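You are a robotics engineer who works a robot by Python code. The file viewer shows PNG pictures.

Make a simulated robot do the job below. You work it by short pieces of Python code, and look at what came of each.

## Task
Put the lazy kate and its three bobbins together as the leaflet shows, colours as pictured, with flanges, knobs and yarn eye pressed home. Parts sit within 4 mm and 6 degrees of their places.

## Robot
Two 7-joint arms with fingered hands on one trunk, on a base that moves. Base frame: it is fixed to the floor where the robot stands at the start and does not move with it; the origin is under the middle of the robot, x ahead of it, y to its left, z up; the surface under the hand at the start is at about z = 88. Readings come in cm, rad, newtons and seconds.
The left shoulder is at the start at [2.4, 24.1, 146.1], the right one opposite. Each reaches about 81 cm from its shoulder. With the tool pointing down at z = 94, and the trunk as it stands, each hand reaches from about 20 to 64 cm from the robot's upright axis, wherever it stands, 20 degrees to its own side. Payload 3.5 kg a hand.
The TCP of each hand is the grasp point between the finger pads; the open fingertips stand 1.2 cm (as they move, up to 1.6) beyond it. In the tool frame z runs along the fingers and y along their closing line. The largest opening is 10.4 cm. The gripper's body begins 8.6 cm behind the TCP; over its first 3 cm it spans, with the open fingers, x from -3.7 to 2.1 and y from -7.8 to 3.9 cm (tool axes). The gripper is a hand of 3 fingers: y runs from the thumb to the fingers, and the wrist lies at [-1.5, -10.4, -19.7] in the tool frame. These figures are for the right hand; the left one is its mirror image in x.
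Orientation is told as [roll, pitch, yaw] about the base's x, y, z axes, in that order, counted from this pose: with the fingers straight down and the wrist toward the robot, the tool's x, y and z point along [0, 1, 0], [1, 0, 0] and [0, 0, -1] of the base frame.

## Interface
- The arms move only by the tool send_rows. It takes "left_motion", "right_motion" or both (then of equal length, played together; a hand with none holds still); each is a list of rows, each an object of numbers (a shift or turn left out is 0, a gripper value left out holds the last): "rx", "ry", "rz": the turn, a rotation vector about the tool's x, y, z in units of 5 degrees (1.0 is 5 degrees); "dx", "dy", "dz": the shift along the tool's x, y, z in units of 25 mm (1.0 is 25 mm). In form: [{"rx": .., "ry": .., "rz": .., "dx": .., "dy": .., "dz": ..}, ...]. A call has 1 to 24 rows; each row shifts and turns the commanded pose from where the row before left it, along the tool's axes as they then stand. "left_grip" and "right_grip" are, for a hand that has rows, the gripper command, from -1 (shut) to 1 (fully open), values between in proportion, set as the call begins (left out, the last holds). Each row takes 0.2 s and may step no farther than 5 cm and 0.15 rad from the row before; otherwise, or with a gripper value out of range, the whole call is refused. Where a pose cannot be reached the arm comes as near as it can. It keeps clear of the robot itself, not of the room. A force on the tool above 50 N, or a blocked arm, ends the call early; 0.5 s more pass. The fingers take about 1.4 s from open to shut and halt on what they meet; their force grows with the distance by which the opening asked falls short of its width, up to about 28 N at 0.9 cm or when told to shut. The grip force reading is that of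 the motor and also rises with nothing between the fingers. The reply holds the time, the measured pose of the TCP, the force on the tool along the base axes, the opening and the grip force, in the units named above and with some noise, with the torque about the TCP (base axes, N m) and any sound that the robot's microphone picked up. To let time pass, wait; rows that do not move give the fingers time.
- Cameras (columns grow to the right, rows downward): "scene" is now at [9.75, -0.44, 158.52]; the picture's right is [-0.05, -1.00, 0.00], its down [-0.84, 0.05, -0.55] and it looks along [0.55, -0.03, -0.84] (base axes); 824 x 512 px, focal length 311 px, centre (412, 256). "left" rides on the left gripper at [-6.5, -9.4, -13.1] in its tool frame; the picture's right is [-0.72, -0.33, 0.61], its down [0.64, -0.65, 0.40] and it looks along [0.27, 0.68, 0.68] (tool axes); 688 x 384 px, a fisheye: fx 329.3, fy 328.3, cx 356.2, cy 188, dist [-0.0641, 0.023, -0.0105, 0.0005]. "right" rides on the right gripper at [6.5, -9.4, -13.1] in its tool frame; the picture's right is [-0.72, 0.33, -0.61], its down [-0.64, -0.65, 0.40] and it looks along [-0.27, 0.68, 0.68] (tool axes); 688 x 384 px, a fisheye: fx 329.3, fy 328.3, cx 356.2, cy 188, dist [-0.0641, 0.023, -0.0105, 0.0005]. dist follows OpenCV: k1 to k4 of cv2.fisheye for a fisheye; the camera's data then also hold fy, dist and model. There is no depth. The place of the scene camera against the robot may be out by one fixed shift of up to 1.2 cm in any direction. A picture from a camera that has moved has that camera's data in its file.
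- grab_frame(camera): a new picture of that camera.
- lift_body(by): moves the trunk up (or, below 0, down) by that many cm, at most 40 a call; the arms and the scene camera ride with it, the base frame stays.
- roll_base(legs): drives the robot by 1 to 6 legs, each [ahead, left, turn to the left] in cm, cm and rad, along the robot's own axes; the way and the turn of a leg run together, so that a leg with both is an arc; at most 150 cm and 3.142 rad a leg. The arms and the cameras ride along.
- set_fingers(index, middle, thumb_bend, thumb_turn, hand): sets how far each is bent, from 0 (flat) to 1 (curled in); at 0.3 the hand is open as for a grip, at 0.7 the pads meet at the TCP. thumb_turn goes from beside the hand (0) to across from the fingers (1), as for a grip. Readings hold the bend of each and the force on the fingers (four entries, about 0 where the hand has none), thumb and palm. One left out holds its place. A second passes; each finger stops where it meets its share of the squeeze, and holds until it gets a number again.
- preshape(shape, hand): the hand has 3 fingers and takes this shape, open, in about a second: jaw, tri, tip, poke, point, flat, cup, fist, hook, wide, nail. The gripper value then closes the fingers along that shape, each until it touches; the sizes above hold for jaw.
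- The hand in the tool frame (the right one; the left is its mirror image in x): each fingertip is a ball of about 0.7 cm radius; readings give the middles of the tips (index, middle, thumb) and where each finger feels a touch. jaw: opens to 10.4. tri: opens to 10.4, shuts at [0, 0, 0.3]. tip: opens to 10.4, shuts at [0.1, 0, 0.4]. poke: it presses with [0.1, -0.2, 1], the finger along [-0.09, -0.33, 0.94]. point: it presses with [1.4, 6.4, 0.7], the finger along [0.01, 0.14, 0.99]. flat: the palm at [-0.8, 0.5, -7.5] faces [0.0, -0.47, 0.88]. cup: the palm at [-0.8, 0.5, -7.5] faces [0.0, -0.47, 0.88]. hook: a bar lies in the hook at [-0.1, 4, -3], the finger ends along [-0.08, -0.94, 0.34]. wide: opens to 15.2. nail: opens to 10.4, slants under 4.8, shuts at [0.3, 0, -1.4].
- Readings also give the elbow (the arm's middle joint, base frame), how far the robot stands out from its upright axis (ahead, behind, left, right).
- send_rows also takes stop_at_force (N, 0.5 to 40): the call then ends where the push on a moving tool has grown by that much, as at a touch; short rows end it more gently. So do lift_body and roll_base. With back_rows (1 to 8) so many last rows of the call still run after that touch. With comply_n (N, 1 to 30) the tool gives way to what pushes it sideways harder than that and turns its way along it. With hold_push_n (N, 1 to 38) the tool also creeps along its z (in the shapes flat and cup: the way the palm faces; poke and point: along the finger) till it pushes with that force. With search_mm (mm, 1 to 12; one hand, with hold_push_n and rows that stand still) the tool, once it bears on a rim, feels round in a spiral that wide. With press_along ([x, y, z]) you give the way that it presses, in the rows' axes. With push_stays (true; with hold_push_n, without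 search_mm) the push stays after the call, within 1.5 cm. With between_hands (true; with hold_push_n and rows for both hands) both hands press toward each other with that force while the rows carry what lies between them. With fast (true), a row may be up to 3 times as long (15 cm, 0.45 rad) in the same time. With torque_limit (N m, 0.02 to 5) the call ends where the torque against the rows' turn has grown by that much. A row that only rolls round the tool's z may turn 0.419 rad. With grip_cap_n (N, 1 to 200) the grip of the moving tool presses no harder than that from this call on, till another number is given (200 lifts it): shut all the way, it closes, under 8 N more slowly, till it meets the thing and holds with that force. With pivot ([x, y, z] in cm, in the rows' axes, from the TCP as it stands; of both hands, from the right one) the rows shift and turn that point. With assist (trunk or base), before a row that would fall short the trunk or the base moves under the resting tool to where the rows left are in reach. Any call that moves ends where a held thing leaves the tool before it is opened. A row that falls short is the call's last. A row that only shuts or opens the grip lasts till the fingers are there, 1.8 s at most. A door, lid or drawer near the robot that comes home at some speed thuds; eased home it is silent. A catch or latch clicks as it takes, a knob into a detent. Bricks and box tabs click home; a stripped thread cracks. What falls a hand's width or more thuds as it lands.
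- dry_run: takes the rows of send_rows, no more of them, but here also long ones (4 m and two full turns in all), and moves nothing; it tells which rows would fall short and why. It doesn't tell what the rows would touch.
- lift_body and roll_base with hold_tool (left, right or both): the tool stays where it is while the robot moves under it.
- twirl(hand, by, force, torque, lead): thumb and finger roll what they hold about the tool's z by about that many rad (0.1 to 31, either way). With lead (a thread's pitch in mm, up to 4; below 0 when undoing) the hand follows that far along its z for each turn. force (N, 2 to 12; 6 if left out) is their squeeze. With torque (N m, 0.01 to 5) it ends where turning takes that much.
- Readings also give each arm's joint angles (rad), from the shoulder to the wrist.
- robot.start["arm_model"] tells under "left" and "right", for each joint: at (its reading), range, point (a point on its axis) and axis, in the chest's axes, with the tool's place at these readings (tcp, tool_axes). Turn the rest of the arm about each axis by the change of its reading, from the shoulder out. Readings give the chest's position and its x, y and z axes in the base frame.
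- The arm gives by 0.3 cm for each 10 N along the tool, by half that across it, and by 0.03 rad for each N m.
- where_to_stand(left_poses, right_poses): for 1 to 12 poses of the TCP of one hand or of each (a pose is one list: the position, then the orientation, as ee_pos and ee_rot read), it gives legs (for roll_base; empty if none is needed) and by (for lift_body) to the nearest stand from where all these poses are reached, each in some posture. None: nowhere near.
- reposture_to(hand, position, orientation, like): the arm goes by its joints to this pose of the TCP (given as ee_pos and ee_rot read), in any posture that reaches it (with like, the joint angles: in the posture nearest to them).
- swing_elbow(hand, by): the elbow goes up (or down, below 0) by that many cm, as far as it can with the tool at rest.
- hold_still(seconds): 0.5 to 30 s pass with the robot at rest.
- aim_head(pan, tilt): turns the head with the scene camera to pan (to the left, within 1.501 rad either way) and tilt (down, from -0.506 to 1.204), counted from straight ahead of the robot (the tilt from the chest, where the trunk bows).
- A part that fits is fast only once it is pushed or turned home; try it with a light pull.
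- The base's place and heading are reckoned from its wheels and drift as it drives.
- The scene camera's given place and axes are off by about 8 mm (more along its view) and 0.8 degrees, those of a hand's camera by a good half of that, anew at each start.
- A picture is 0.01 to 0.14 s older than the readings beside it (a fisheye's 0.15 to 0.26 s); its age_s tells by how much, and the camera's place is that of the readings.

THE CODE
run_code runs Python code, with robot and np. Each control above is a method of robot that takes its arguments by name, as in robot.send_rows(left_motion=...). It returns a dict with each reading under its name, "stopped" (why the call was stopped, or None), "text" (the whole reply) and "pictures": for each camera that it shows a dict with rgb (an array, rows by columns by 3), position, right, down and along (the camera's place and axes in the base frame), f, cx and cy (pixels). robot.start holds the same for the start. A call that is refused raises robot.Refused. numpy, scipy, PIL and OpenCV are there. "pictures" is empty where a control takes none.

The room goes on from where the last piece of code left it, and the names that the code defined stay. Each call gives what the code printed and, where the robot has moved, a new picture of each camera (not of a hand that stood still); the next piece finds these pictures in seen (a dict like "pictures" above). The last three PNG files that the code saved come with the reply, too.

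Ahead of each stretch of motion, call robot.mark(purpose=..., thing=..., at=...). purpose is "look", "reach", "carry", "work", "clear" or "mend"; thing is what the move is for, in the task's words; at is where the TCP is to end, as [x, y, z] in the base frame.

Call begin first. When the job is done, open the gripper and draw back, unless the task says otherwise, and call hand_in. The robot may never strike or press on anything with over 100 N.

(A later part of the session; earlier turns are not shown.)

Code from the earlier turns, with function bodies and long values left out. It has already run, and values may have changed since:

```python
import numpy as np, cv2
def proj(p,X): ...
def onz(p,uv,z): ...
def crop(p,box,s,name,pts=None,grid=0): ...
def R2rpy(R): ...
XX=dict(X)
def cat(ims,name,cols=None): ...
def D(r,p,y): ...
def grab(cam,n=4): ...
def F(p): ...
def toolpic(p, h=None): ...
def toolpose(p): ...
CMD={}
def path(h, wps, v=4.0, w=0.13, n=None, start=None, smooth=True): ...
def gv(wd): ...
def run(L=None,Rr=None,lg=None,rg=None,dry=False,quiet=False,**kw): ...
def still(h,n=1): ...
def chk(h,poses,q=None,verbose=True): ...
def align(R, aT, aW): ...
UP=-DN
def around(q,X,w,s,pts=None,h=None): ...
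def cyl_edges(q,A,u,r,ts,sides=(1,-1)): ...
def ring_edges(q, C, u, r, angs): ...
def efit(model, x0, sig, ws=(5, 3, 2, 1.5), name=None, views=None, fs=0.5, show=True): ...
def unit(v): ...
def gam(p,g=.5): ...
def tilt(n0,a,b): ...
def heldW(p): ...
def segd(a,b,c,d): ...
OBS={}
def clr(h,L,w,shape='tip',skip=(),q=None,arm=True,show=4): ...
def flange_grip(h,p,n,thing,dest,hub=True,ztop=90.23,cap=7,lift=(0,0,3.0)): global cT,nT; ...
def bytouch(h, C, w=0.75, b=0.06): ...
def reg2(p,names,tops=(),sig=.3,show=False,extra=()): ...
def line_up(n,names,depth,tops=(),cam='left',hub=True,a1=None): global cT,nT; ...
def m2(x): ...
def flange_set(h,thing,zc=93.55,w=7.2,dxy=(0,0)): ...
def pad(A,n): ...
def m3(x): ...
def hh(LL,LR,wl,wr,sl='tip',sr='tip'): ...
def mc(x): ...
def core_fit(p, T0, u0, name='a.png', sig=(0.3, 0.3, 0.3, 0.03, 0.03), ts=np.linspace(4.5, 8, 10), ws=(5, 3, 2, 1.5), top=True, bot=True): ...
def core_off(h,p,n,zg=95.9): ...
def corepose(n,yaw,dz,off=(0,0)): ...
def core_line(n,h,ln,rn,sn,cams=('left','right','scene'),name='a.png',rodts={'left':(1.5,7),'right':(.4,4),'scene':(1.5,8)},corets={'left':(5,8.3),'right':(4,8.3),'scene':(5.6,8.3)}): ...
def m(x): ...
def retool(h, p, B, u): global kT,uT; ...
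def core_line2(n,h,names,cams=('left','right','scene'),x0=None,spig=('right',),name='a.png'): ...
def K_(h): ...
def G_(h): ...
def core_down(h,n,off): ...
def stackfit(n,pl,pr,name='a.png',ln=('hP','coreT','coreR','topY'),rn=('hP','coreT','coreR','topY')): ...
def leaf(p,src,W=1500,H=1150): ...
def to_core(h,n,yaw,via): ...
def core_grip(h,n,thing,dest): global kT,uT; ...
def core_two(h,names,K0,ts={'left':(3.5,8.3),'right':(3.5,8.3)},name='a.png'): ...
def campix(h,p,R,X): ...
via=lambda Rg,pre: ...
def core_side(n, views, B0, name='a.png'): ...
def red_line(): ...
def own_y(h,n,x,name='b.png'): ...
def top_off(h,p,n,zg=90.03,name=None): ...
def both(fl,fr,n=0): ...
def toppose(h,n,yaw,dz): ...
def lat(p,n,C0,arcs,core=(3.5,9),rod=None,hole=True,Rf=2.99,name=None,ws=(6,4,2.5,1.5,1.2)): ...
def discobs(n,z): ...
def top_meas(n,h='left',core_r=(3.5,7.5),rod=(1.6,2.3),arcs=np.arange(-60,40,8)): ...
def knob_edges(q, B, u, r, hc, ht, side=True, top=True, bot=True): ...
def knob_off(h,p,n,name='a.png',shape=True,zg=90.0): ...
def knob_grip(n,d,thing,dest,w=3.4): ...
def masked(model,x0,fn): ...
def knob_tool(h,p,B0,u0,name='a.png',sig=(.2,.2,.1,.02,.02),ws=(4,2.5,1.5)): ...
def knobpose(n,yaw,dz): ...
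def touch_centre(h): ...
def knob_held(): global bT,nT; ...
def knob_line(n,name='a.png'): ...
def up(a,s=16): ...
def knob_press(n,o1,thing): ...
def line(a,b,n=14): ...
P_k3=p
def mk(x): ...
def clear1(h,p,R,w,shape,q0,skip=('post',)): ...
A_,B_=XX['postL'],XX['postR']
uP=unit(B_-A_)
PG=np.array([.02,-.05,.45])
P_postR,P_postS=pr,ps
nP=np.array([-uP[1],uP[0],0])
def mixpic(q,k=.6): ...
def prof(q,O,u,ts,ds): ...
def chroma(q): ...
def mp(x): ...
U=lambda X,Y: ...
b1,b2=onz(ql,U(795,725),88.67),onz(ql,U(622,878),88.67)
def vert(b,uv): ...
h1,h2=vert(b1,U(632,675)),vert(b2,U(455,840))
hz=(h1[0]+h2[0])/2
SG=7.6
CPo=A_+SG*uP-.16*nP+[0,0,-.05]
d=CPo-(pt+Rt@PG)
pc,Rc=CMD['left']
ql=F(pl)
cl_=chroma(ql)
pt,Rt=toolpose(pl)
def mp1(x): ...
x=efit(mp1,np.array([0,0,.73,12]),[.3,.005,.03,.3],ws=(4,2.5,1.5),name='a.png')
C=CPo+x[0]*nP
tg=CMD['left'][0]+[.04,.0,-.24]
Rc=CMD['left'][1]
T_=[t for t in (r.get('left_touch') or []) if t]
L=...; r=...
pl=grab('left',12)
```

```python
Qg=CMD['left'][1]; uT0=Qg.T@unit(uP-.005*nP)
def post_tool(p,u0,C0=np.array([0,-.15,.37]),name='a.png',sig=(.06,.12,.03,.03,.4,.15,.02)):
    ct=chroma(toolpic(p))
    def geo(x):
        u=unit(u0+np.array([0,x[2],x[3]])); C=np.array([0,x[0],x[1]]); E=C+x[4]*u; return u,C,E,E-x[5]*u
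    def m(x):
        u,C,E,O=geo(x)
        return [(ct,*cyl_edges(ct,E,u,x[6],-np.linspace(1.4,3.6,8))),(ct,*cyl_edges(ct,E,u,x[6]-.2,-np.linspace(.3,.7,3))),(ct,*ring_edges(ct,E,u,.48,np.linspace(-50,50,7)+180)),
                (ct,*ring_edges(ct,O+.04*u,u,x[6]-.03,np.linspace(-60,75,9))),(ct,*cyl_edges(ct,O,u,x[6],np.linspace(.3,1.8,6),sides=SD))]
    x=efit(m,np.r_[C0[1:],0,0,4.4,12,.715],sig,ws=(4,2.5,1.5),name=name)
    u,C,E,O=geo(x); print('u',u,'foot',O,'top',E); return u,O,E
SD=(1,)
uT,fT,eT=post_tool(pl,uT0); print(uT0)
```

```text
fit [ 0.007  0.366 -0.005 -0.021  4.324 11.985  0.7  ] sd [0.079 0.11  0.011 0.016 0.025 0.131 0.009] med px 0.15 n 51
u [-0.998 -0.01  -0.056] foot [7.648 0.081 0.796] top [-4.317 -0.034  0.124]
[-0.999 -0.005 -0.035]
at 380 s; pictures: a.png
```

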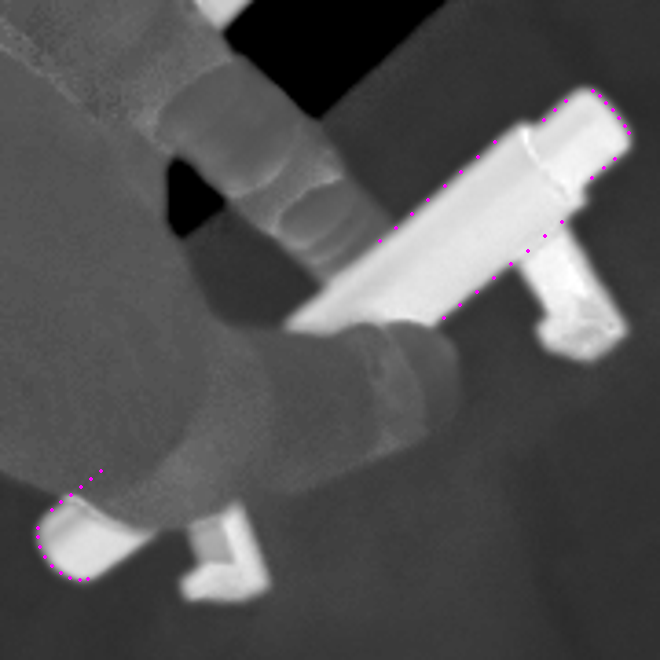

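```python
SD=(-1,)
uT,fT,eT=post_tool(pl,uT0)
HP=np.r_[XX['hP'][:2],91.62]
def postpose(yaw,dz,off=(0,0)):
    Rp=align(D(-88,0,yaw),uT,UP); return HP+[off[0],off[1],dz]-Rp@fT,Rp
pc,Rc=CMD['left']
for yw in (-30,-25,-35):
    pf,Rf=postpose(yw,.7); print(yw,pf,R2rpy(Rf)*57.3)
pf,Rf=postpose(-31,.7)
W=[(pc+[-.3,.2,3.5],D(-4,3,2)),(np.array([71.5,-9,101.5]),D(-35,2,-8)),(np.array([66,-12,103.]),D(-70,1,-22)),(pf+[2,.6,2.0],Rf),(pf+[.2,0,.8],Rf),(pf,Rf)]
L=path('left',W,v=2.2,w=.12); print(len(L))
clr('left',L,1.0,'tip',skip=('post',),show=5)
chk('left',L)
print('foot',[np.round(p_+R_@fT,1).tolist() for p_,R_ in L])
print('cam',[np.round(p_+R_@np.array([-6.5,-9.4,-13.1]),1).tolist() for p_,R_ in L])
r=run(L,dry=True)
```

```text
fit [ 0.019  0.383 -0.001 -0.016  4.319 11.949  0.702] sd [0.081 0.112 0.012 0.017 0.026 0.147 0.009] med px 0.16 n 51
u [-0.999 -0.006 -0.051] foot [7.62  0.062 0.772] top [-4.313 -0.006  0.163]
-30 [ 58.935 -14.261  99.97 ] [-87.087   0.327 -30.   ]
-25 [ 58.905 -14.247  99.97 ] [-87.087   0.327 -24.999]
-35 [ 58.964 -14.278  99.97 ] [-87.087   0.327 -35.   ]
17
left 17 [((1.8, 'thb1', 15), 'thL0'), ((2.2, 'thb1', 15), 'thL5'), ((2.3, 'thb1', 15), 'thL1'), ((2.4, 'thb1', 16), 'cL'), ((3.2, 'thb0', 15), 'thL2')]
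[74.  -8.3 93.4] [-0.  3.  3.] err 0.00 mg 0.38 [ 1.27 -0.02 -1.45  0.91  0.68 -1.12  1.1 ] elbow [ 45.  12. 118.]
[73.8 -8.2 95.5] [-4.  3.  2.] err 0.00 mg 0.45 [ 1.27  0.05 -1.38  1.03  0.68 -1.15  1.09] elbow [ 45.  15. 118.]
[73.5 -8.3 97.1] [-10.   3.  -0.] err 0.00 mg 0.54 [ 1.25  0.13 -1.32  1.14  0.73 -1.11  1.07] elbow [ 45.  17. 118.]
[73.1 -8.4 98.7] [-17.   3.  -2.] err 0.00 mg 0.61 [ 1.23  0.21 -1.26  1.22  0.79 -1.05  1.04] elbow [ 45.  19. 117.]
[ 72.6  -8.6 100. ] [-23.   3.  -4.] err 0.00 mg 0.67 [ 1.2   0.26 -1.2   1.28  0.87 -0.99  1.  ] elbow [ 44.  21. 117.]
[ 72.   -8.8 101. ] [-30.   3.  -6.] err 0.00 mg 0.71 [ 1.16  0.31 -1.15  1.32  0.95 -0.92  0.95] elbow [ 43.  23. 116.]
[ 71.3  -9.1 101.6] [-36.   2.  -9.] err 0.00 mg 0.75 [ 1.11  0.35 -1.1   1.34  1.06 -0.85  0.87] elbow [ 42.  24. 115.]
[ 70.6  -9.4 102. ] [-43.   3. -11.] err 0.00 mg 0.76 [ 1.07  0.36 -1.05  1.33  1.2  -0.8   0.75] elbow [ 42.  24. 114.]
[ 69.7 -10.  102.4] [-49.   3. -14.] err 0.00 mg 0.76 [ 1.01  0.35 -0.98  1.3   1.34 -0.78  0.61] elbow [ 41.  24. 113.]
[ 68.7 -10.6 102.7] [-56.   2. -16.] err 0.00 mg 0.73 [ 0.94  0.33 -0.9   1.28  1.47 -0.79  0.47] elbow [ 40.  23. 111.]
[ 67.6 -11.2 102.9] [-62.   2. -19.] err 0.00 mg 0.69 [ 0.87  0.29 -0.79  1.25  1.57 -0.83  0.34] elbow [ 39.  22. 110.]
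[ 66.3 -11.9 103. ] [-69.   1. -21.] err 0.00 mg 0.64 [ 0.8   0.24 -0.68  1.21  1.65 -0.9   0.22] elbow [ 38.  21. 108.]
[ 64.8 -12.4 102.9] [-75.   1. -24.] err 0.00 mg 0.58 [ 0.74  0.18 -0.58  1.16  1.71 -0.98  0.12] elbow [ 37.  19. 107.]
[ 62.9 -13.  102.5] [-81.   1. -28.] err 0.00 mg 0.53 [ 0.69  0.13 -0.51  1.11  1.77 -1.07  0.05] elbow [ 36.  18. 106.]
[ 61.  -13.6 102. ] [-87.   0. -31.] err 0.00 mg 0.48 [ 0.65  0.08 -0.46  1.04  1.83 -1.15 -0.03] elbow [ 35.  16. 105.]
[ 59.2 -14.3 100.9] [-87.   0. -31.] err 0.00 mg 0.48 [ 0.59  0.08 -0.47  1.11  1.82 -1.13 -0.03] elbow [ 34.  16. 104.]
[ 58.9 -14.3 100. ] [-87.   0. -31.] err 0.00 mg 0.47 [ 0.58  0.07 -0.46  1.08  1.82 -1.14 -0.06] elbow [ 34.  16. 104.]
foot [[73.6, -0.7, 92.6], [73.5, -0.7, 94.2], [73.4, -0.9, 95.0], [73.2, -1.3, 95.7], [72.9, -1.9, 96.3], [72.5, -2.6, 96.5], [72.1, -3.4, 96.5], [71.4, -4.4, 96.3], [70.5, -5.7, 96.1], [69.5, -7.0, 96.0], [68.3, -8.5, 95.8], [67.0, -9.9, 95.6], [65.3, -11.3, 95.4], [63.1, -12.6, 94.9], [60.9, -13.9, 94.3], [59.0, -14.6, 93.2], [58.8, -14.6, 92.3]]
cam [[65.7, -15.3, 107.0], [65.3, -14.2, 109.5], [64.9, -12.4, 111.7], [64.4, -10.5, 113.6], [63.9, -8.7, 115.1], [63.4, -6.9, 116.0], [63.0, -5.2, 116.3], [62.8, -3.7, 116.5], [62.5, -2.4, 116.3], [62.2, -1.2, 115.8], [61.8, -0.2, 115.1], [61.4, 0.6, 114.0], [60.9, 1.3, 112.8], [60.2, 1.8, 111.2], [59.5, 2.1, 109.3], [57.7, 1.5, 108.1], [57.5, 1.5, 107.2]]
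dry 17 every row is in reach
left fingertips at the last pose, as now bent (base frame): [[59.5, -15.0, 100.0], [61.7, -8.9, 99.5], [57.5, -13.7, 100.0]]
at 380 s; pictures: scene, a.png
```

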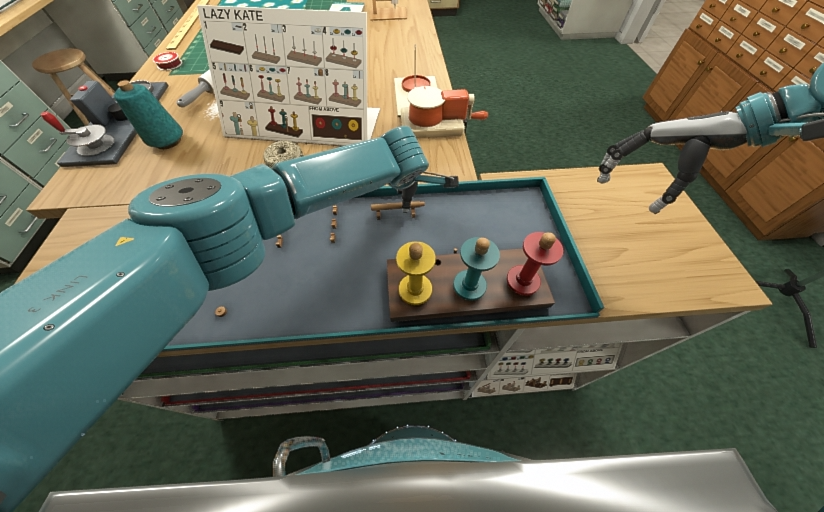

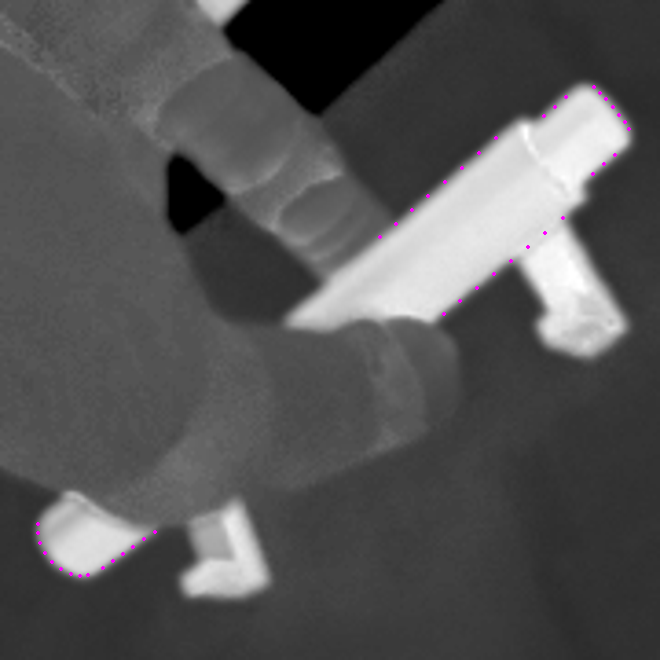

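```python
YP=-34; pf,Rf=postpose(YP,.7)
W=[(pc+[-.3,.2,3.5],D(-4,3,2)),(np.array([71.5,-9,101.3]),D(-35,2,-9)),(np.array([66,-12,102.4]),D(-70,1,-25)),(pf+[2,.6,1.6],Rf),(pf+[.3,0,.6],Rf),(pf,Rf)]
L=path('left',W,v=2.0,w=.115); print(len(L)); clr('left',L,1.0,'tip',skip=('post',),show=3)
r=run(L+[L[-1]]*4,quiet=True); print(r['stopped'],r['left_ee_pos'],np.array(r['left_ee_rot'])*57.3,r['left_elbow'],r['left_joint angles'],r.get('left_touch'),r['left_finger forces'])
pl=grab('left',12); pr=grab('right',16); ps=grab('scene',16); ql,qr,qs=F(pl),F(pr),F(ps)
around(gam(ql,.7),HP,35,10).save('a.png'); around(gam(qr,.7),HP+[0,0,6],40,7,h=60).save('b.png'); around(gam(qs,.7),HP+[0,0,5],35,11).save('c.png')
```

```text
18
left 18 [((2.2, 'thb1', 16), 'thL0'), ((2.6, 'thb1', 16), 'thL5'), ((2.6, 'thb1', 17), 'cL')]
None [58.85, -13.96, 100.11] [-86.981   0.63  -34.036] [36.42, 19.8, 106.51] [0.735, 0.199, -0.824, 0.998, 2.213, -1.028, -0.182] [[-0.07, 0.43, 0.39], None, [-0.05, -0.81, 0.32]] [6.9, 0.0, 0.0, 0.1, 6.8, 0.0]
at 384 s; pictures: scene, left, a.png, b.png, c.png
```

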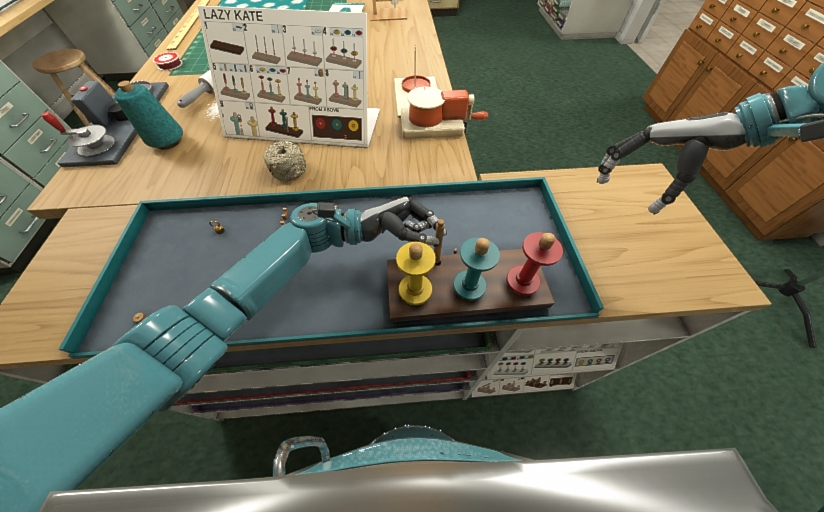

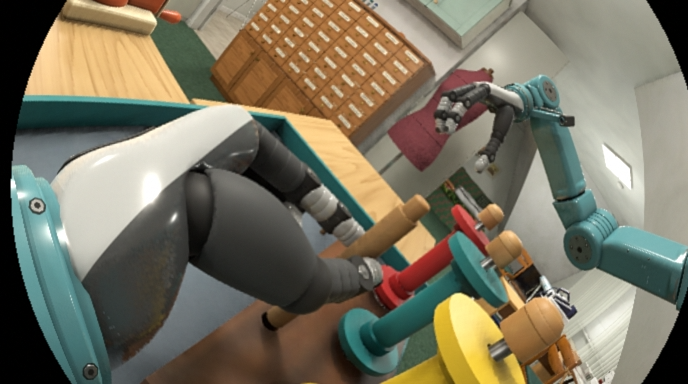

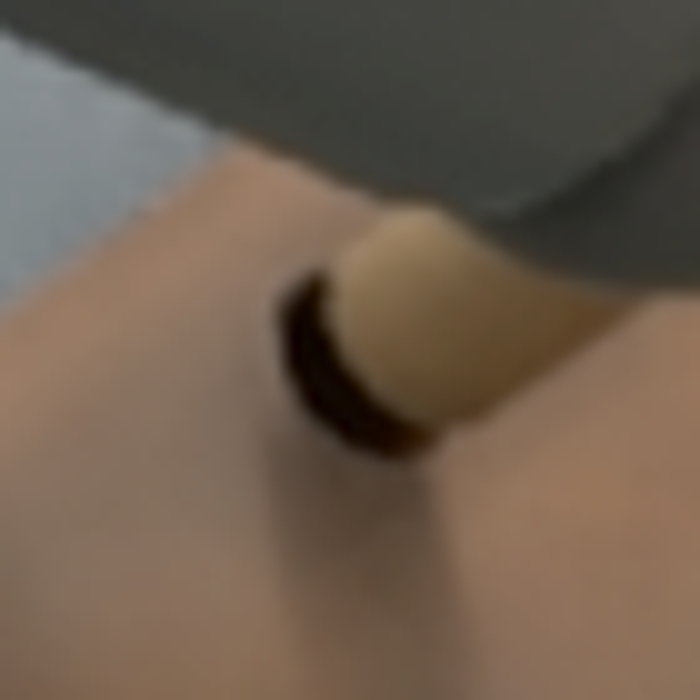

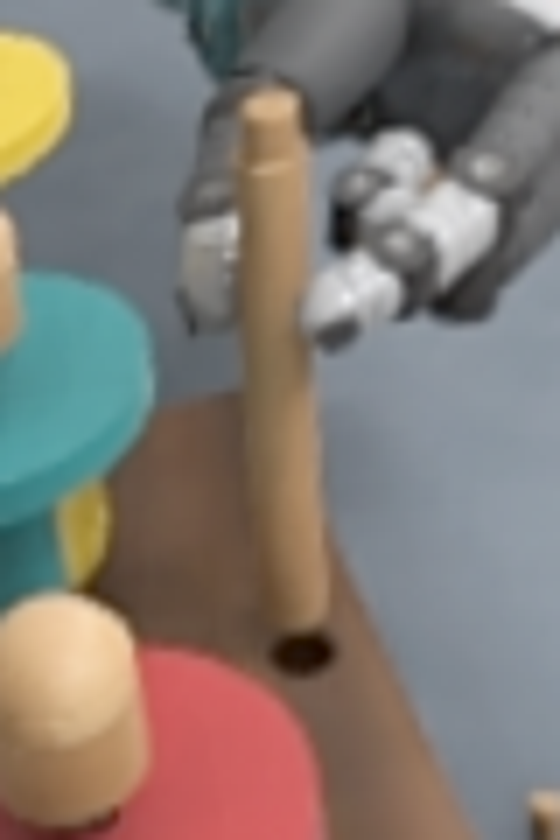

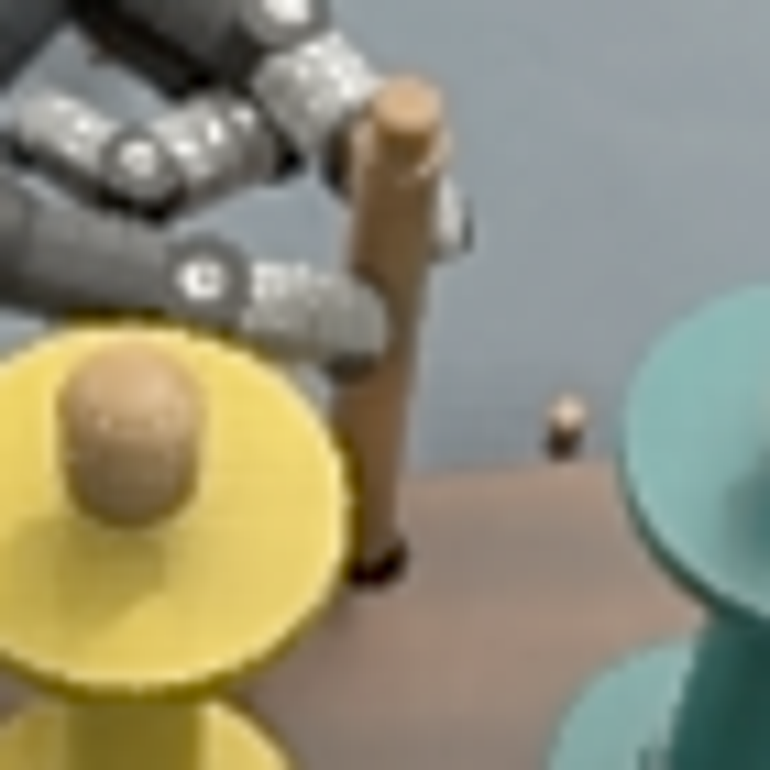

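```python
def post_line(name='a.png',hole_l=np.linspace(-75,75,9),x0=None):
    global ql,qr,qs,pl
    pl=grab('left',12); ql,qr,qs=F(pl),F(grab('right',16)),F(grab('scene',16)); pt,Rt=toolpose(pl); O0=pt+Rt@fT; u0=Rt@uT
    print('by hand: foot',O0-HP,'u',u0)
    def bas(q):
        v=unit(HP-q['position']); a=unit(np.cross(v,UP)); return a,np.cross(a,v)
    BL,BR,BS=bas(ql),bas(qr),bas(qs); crr=chroma(qr); css=chroma(qs)
    def m(x):
        O=O0+x[:3]; u=tilt(u0,x[3],x[4]); E=O+12*u; rh=x[5]
        dl=x[6]*BL[0]+x[7]*BL[1]; dr=x[8]*BR[0]+x[9]*BR[1]; ds=x[10]*BS[0]+x[11]*BS[1]
        return [(ql,*ring_edges(ql,HP+dl,UP,rh,hole_l)),(ql,*ring_edges(ql,O+dl,u,.68,np.linspace(-60,60,8))),(ql,*cyl_edges(ql,O+dl,u,.7,np.linspace(9.2,10.7,5),sides=(1,))),
                (qr,*ring_edges(qr,HP+dr,UP,rh,np.arange(0,360,30))),(crr,*cyl_edges(crr,O+dr,u,.7+x[12],np.linspace(6,6.8,3))),(crr,*cyl_edges(crr,O+dr,u,.7+x[12],np.linspace(9.6,10.8,4))),(qr,*cyl_edges(qr,O+dr,u,.7,np.linspace(.4,2,5))),
                (qs,*ring_edges(qs,HP+ds,UP,rh,np.linspace(-40,100,7)*SGN)),(qs,*cyl_edges(qs,O+ds,u,.7,np.linspace(.7,7,10),sides=(SS,))),(css,*cyl_edges(css,O+ds,u,.7+x[12],np.linspace(8.4,10.6,5)))]
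    x0=np.r_[0,0,0,0,0,.75,np.zeros(7)]
    x=efit(m,x0,[.3,.3,.25,.02,.02,.05,.15,.15,.2,.2,.25,.25,.05],ws=(3,2,1.5,1.2),name=name)
    O=O0+x[:3]; u=tilt(u0,x[3],x[4]); print('foot',O-HP,'u',u,'hole r',x[5]); return O-HP,u,m,x
SGN=1; SS=1
o,u,m_,x_=post_line()
```

```text
by hand: foot [-0.143  0.223  0.849] u [ 0.005 -0.004  1.   ]
fit [ 0.089  0.024 -0.035 -0.006 -0.006  0.695  0.116  0.016  0.11   0.138  0.002 -0.005 -0.082] sd [0.03  0.084 0.094 0.003 0.009 0.021 0.018 0.026 0.026 0.03  0.054 0.053 0.026] med px 0.17 n 94
foot [-0.055  0.247  0.814] u [-0.001 -0.01   1.   ] hole r 0.6954485203201766
at 384 s; pictures: a.png
```

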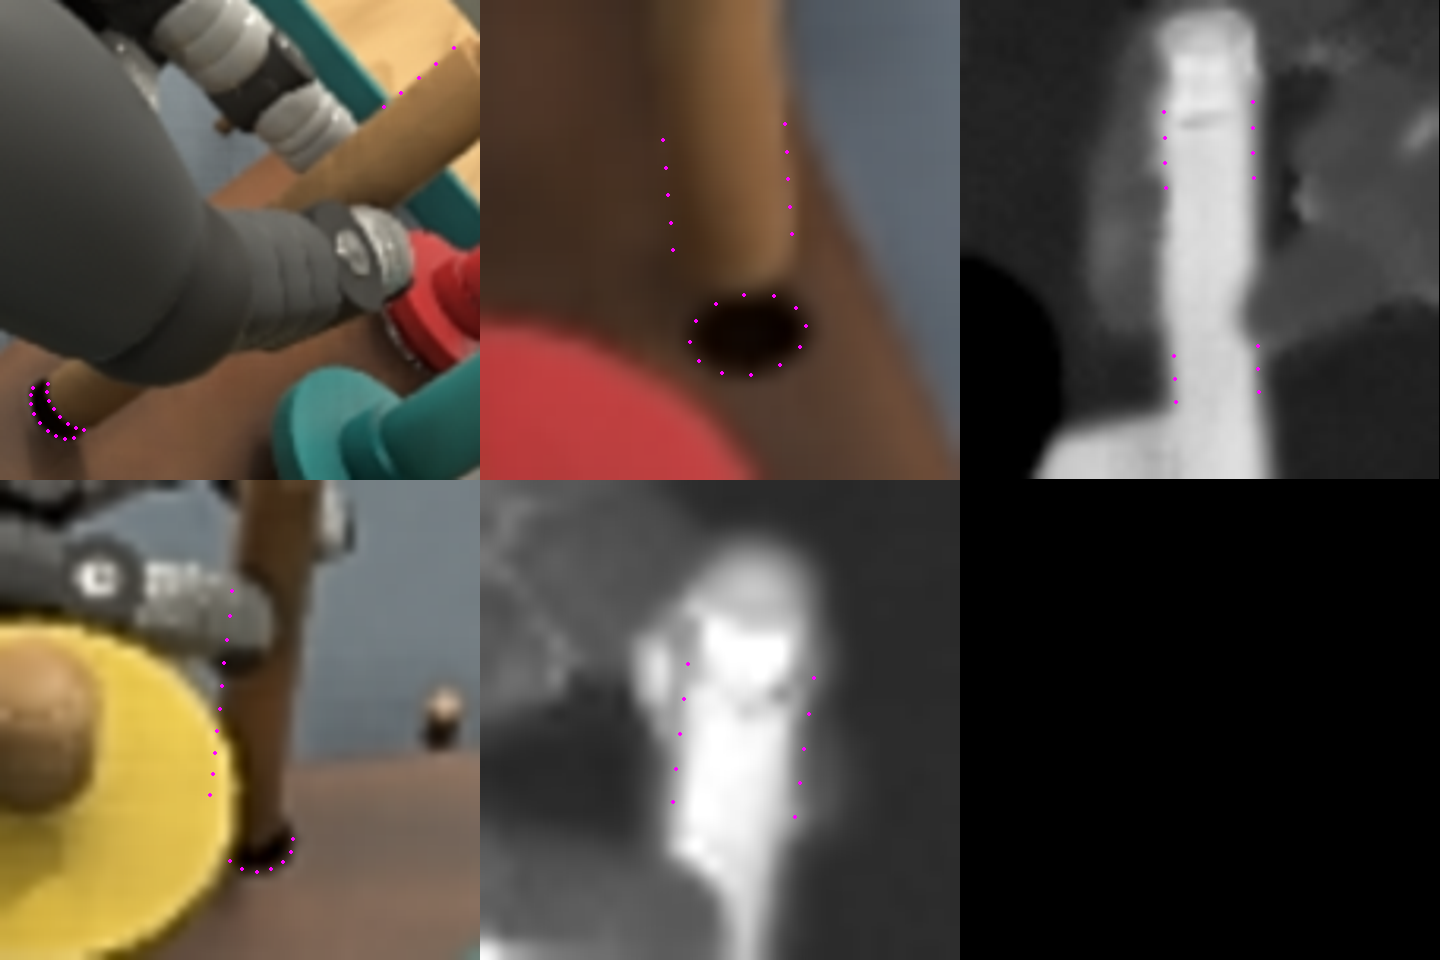

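```python
SS=-1
o,u,m_,x_=post_line()
```

```text
by hand: foot [-0.143  0.223  0.849] u [ 0.005 -0.004  1.   ]
fit [ 0.091  0.11   0.046 -0.006 -0.004  0.7    0.12   0.022  0.12   0.139 -0.02  -0.002 -0.043] sd [0.028 0.07  0.085 0.003 0.007 0.021 0.018 0.027 0.025 0.031 0.054 0.054 0.021] med px 0.11 n 93
foot [-0.053  0.333  0.895] u [-0.001 -0.008  1.   ] hole r 0.6996809185778752
at 384 s; pictures: a.png
```

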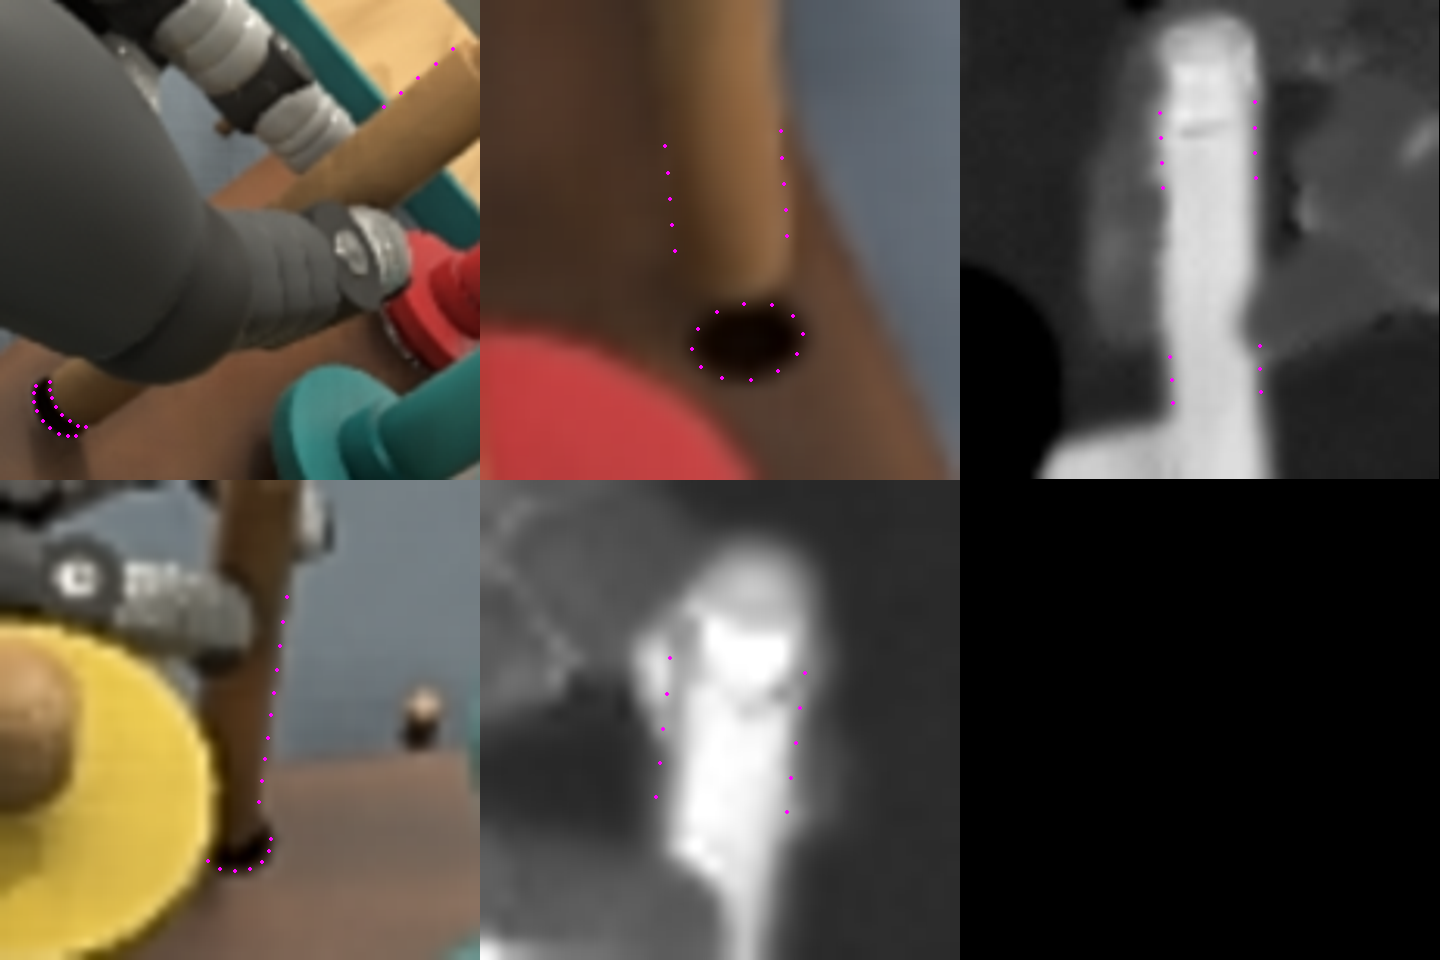

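```python
pc,Rc=CMD['left']; p1=pc+[.04,-.25,-.5]
r=run([(p1,Rc)]*5,quiet=True); print(r['stopped'],r['left_ee_pos'],r['left_wrist_force'])
o,u,m_,x_=post_line(hole_l=np.linspace(-60,60,9))
cat([around(gam(ql,.7),HP,25,10),around(gam(qr,.6),HP+[0,0,1],18,14),around(gam(qs,.6),HP+[0,0,1],18,14)],'b.png',cols=3)
```

```text
None [58.83, -14.38, 99.43] [-0.2, 0.1, -0.5]
by hand: foot [ 0.018 -0.119  0.18 ] u [ 0.003 -0.005  1.   ]
fit [-0.019  0.111  0.016 -0.008  0.001  0.766  0.002  0.053  0.146  0.17  -0.052 -0.005 -0.048] sd [0.033 0.077 0.097 0.002 0.007 0.032 0.025 0.03  0.032 0.041 0.062 0.062 0.021] med px 0.11 n 90
foot [-0.001 -0.008  0.196] u [-0.005 -0.004  1.   ] hole r 0.7657790139280912
at 385 s; pictures: scene, left, a.png, b.png
```

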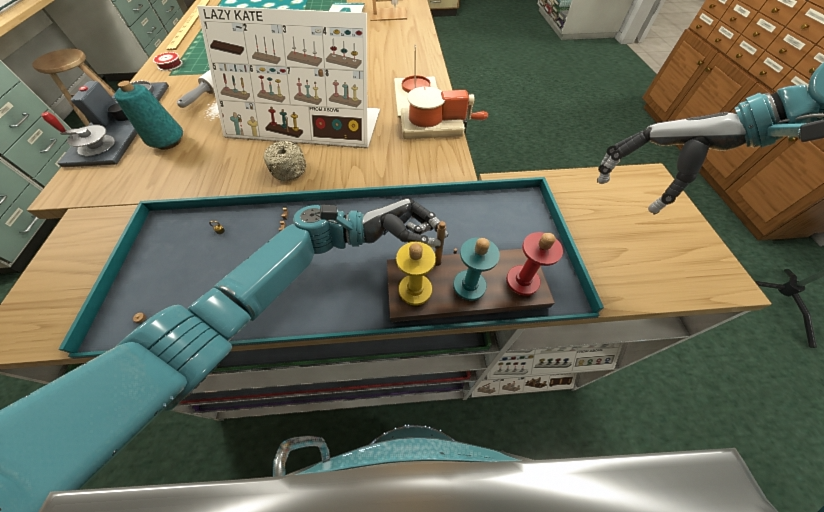

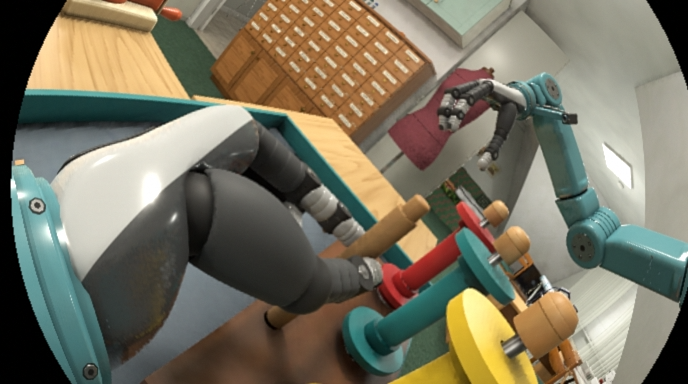

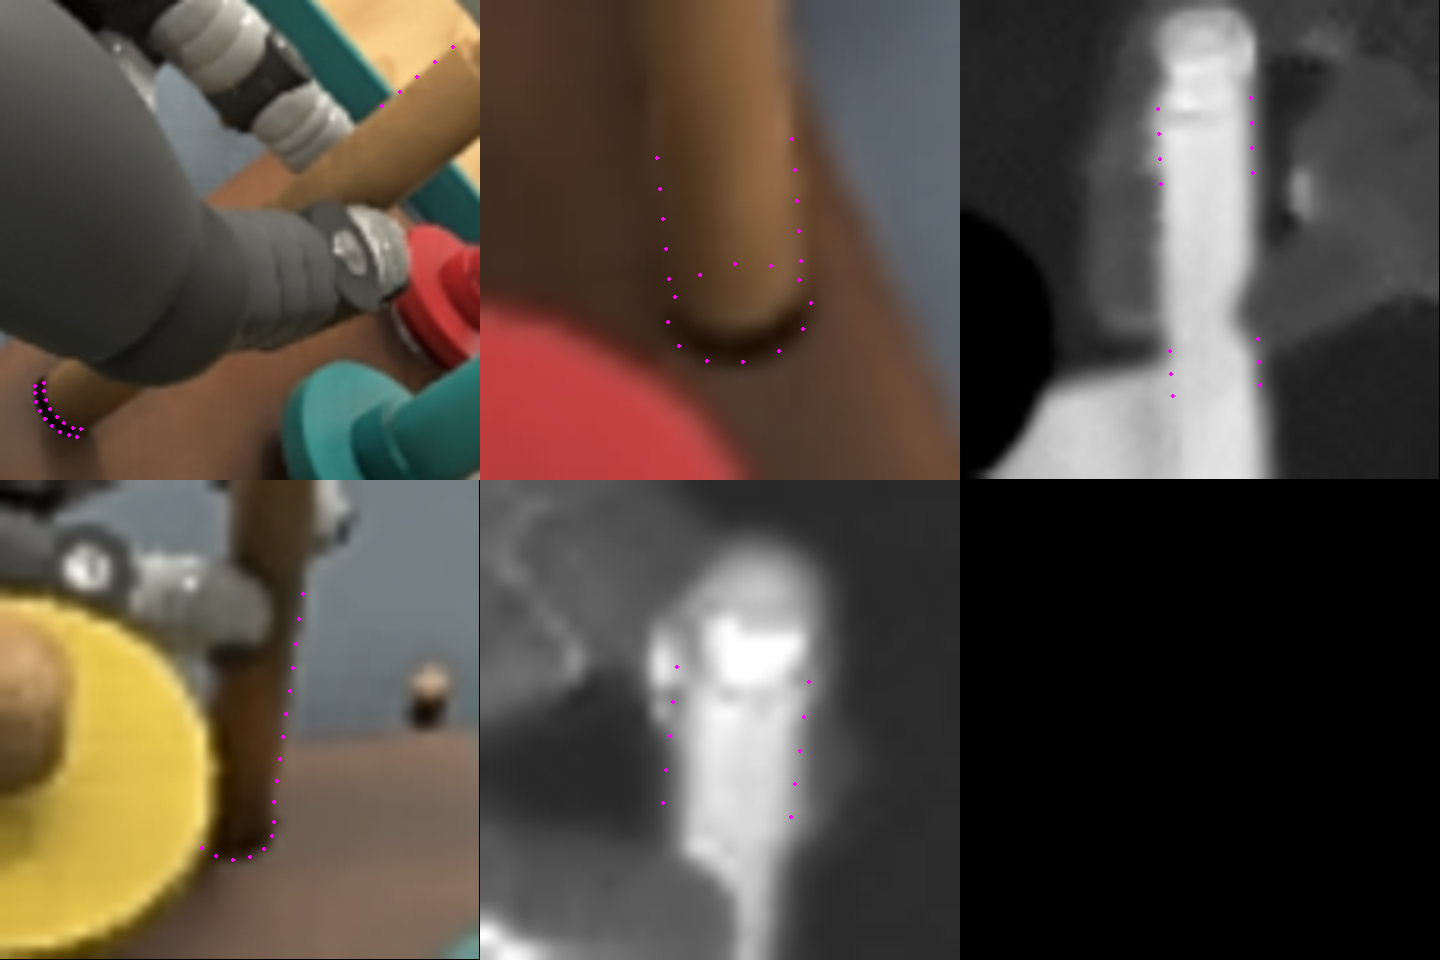

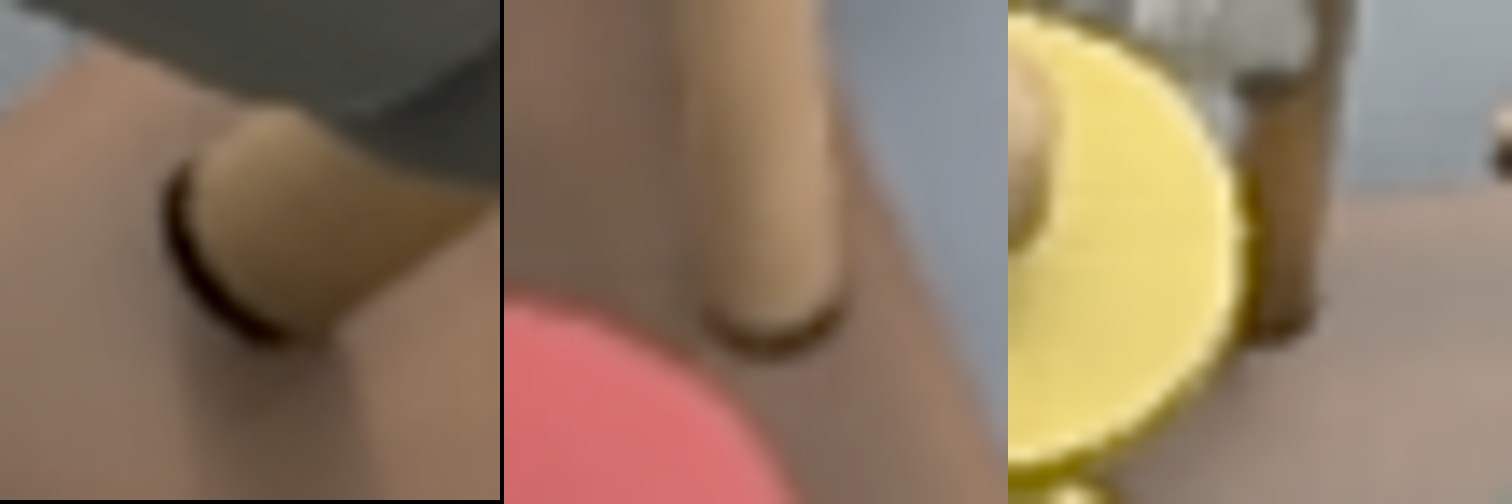

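```python
pc,Rc=CMD['left']
robot.mark(purpose='work',thing='wooden post',at=list(pc-[0,0,2.3]))
r=run(path('left',[(pc-[0,0,3.2],Rc)],v=.33),stop_at_force=2.5)
pl=grab('left',12); pt,Rt=toolpose(pl); print('foot',pt+Rt@fT-HP)
ql,qr,qs=F(pl),F(grab('right',16)),F(grab('scene',16))
cat([around(gam(ql,.7),HP,25,10),around(gam(qr,.6),HP+[0,0,1],18,14),around(gam(qs,.6),HP+[0,0,1],18,14)],'b.png',cols=3)
```

```text
t 387.8 stopped stopped in row 10 (left hand): the force on the tool changed by as much as was asked; the commanded pose now lies on the row's line, as far along as the tool got
 left pos [58.94, -14.43, 97.22] rpy [-87.    0.6 -34. ] F [-0.3, 0.6, -0.8] T [0.01, 0.03, 0.0] w 0.88 gf 7.6 ff [5.6, 0.1, 0.0, 0.0, 5.8, 0.1]
 left_touch: [[-0.1, 0.68, 0.38], None, [0.07, -0.68, 0.36]]
 left joints allow a turn about the tool's z of: [0.349, -1.571]
 stopped in row 10 (left hand): the force on the tool changed by as much as was asked; the commanded pose now lies on the row's line, as far along as the tool got
foot [ 0.082 -0.088 -2.143]
at 388 s; pictures: scene, left, b.png
```

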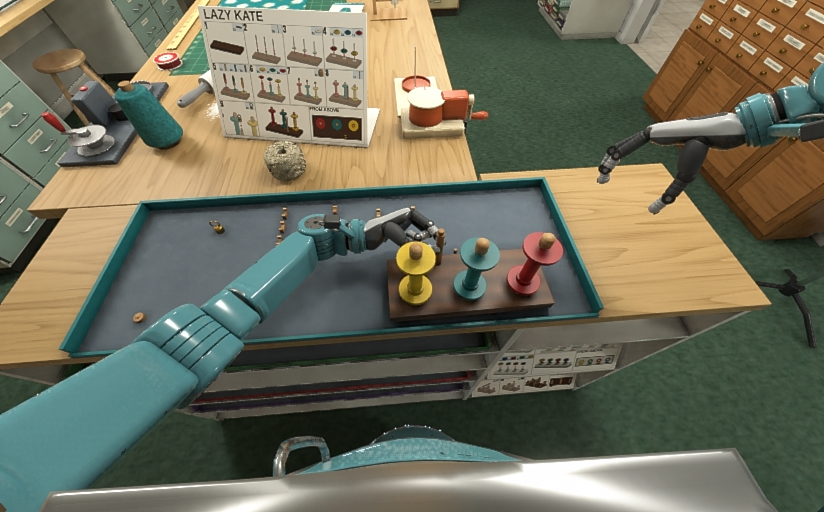

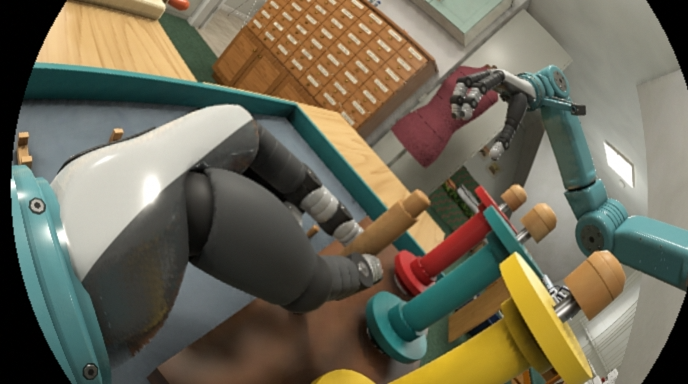

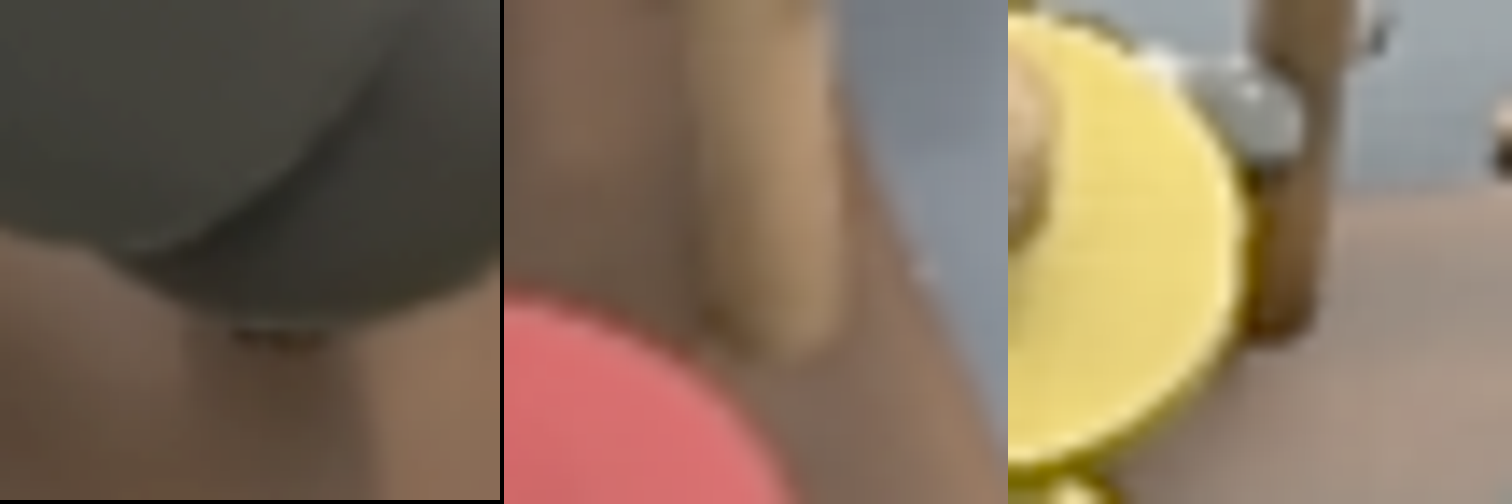

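```python
OBS['post']=(HP.copy(),HP+[0,0,9.5],.7)
EY=np.array([69.71,33.29,88.67]); ql_=np.array([1.25,1.08,-1.49,0.89,1.67,-0.61,-0.24])
for ro in (0,-10,-20):
  for yw in (5,-10,-25):
    R=D(ro,0,yw); pk_=EY+[0,0,1.1]-R@np.array([0,0,.36]); pp_=HP+[0,0,10.0]-R@np.array([0,0,.36])
    q,e,mg,b,fl,el=clear1('left',pk_,R,3.5,'tip',np.array([1.1,1.1,-1.2,1.2,1.3,-.7,0.1]),skip=('eye',))
    q2,e2,mg2,b2,fl2,el2=clear1('left',pp_,R,3.5,'tip',np.array([1.54,0.36,-1.6,2.14,0.84,-1.37,1.2]))
    print(ro,yw,'pick %.2f %.2f'%(e,mg),b,np.round(q,2),'| put %.2f %.2f'%(e2,mg2),b2,np.round(q2,2))
def eye_edges(q,Bc,u,yaw,Rr,rr,hc,angs=np.arange(-20,201,12)):
    a=unit(np.array([-np.sin(yaw),np.cos(yaw),0])-u*(np.array([-np.sin(yaw),np.cos(yaw),0])@u)); C=Bc+hc*u; t=np.radians(angs)
    P=C+Rr*(np.outer(np.cos(t),a)+np.outer(np.sin(t),u)); T=-np.outer(np.sin(t),a)+np.outer(np.cos(t),u)
    V=P-q['position']; N=np.cross(T,V); N/=np.linalg.norm(N,axis=1)[:,None]
    return np.vstack([P+rr*N,P-rr*N]),np.vstack([T,T])
for nm,p_ in (('a',P_k3),):
    q=F(p_); around(gam(q,.7),EY+[0,0,2],35,12).save(nm+'.png')
around(gam(F(P_postR),.7),EY+[0,0,2],16,20).save('b.png')
```

```text
0 5 pick 0.00 1.23 (3.9, 'idx2', 'wallF') [ 0.97  0.93 -1.14  1.27  0.94 -0.74  0.5 ] | put 0.00 0.42 (1.5, 'thb1', 'thM2') [ 1.54  0.02 -1.71  1.68  0.82 -1.56  1.76]
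0 -10 pick 0.00 1.12 (4.1, 'idx2', 'wallF') [ 0.96  0.92 -1.09  1.16  1.27 -0.7  -0.05] | put 0.00 0.52 (0.7, 'thb1', 'thL4') [ 1.47  0.12 -1.63  1.74  0.74 -1.45  1.48]
0 -25 pick 0.00 0.96 (4.3, 'mid', 'wallF') [ 0.94  0.85 -0.94  0.99  1.52 -0.82 -0.61] | put 0.00 0.60 (0.4, 'thb1', 'thL5') [ 1.4   0.19 -1.55  1.77  0.75 -1.31  1.17]
-10 5 pick 0.00 1.13 (4.0, 'idx2', 'wallF') [ 0.93  0.94 -1.08  1.17  1.25 -0.66  0.27] | put 0.00 0.50 (1.1, 'thb1', 'thL4') [ 1.4   0.14 -1.59  1.79  0.67 -1.51  1.78]
-10 -10 pick 0.00 0.94 (3.9, 'mid', 'wallF') [ 0.92  0.85 -0.92  0.98  1.53 -0.79 -0.33] | put 0.00 0.63 (0.5, 'thb1', 'thL4') [ 1.35  0.23 -1.52  1.81  0.68 -1.35  1.47]
-10 -25 pick 0.00 0.64 (3.8, 'mid', 'wallF') [ 0.98  0.71 -0.76  0.68  1.61 -1.02 -0.83] | put 0.00 0.68 (0.2, 'thb1', 'thL5') [ 1.31  0.28 -1.46  1.79  0.78 -1.19  1.13]
-20 5 pick 0.00 1.00 (4.0, 'idx2', 'wallF') [ 0.85  0.89 -0.89  1.03  1.54 -0.69 -0.02] | put 0.00 0.57 (0.3, 'thb0', 'kL') [ 1.22  0.25 -1.44  1.88  0.52 -1.44  1.75]
-20 -10 pick 0.00 0.67 (3.5, 'mid', 'wallF') [ 0.91  0.74 -0.69  0.71  1.63 -0.97 -0.56] | put 0.00 0.65 (0.1, 'thb0', 'kL') [ 1.22  0.32 -1.4   1.86  0.64 -1.23  1.45]
-20 -25 pick 1.93 0.37 (3.2, 'mid', 'wallF') [ 1.06  0.62 -0.69  0.4   1.67 -1.19 -0.95] | put 0.00 0.73 (0.0, 'thb1', 'thL5') [ 1.23  0.36 -1.38  1.79  0.85 -1.05  1.09]
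at 388 s; pictures: a.png, b.png
```

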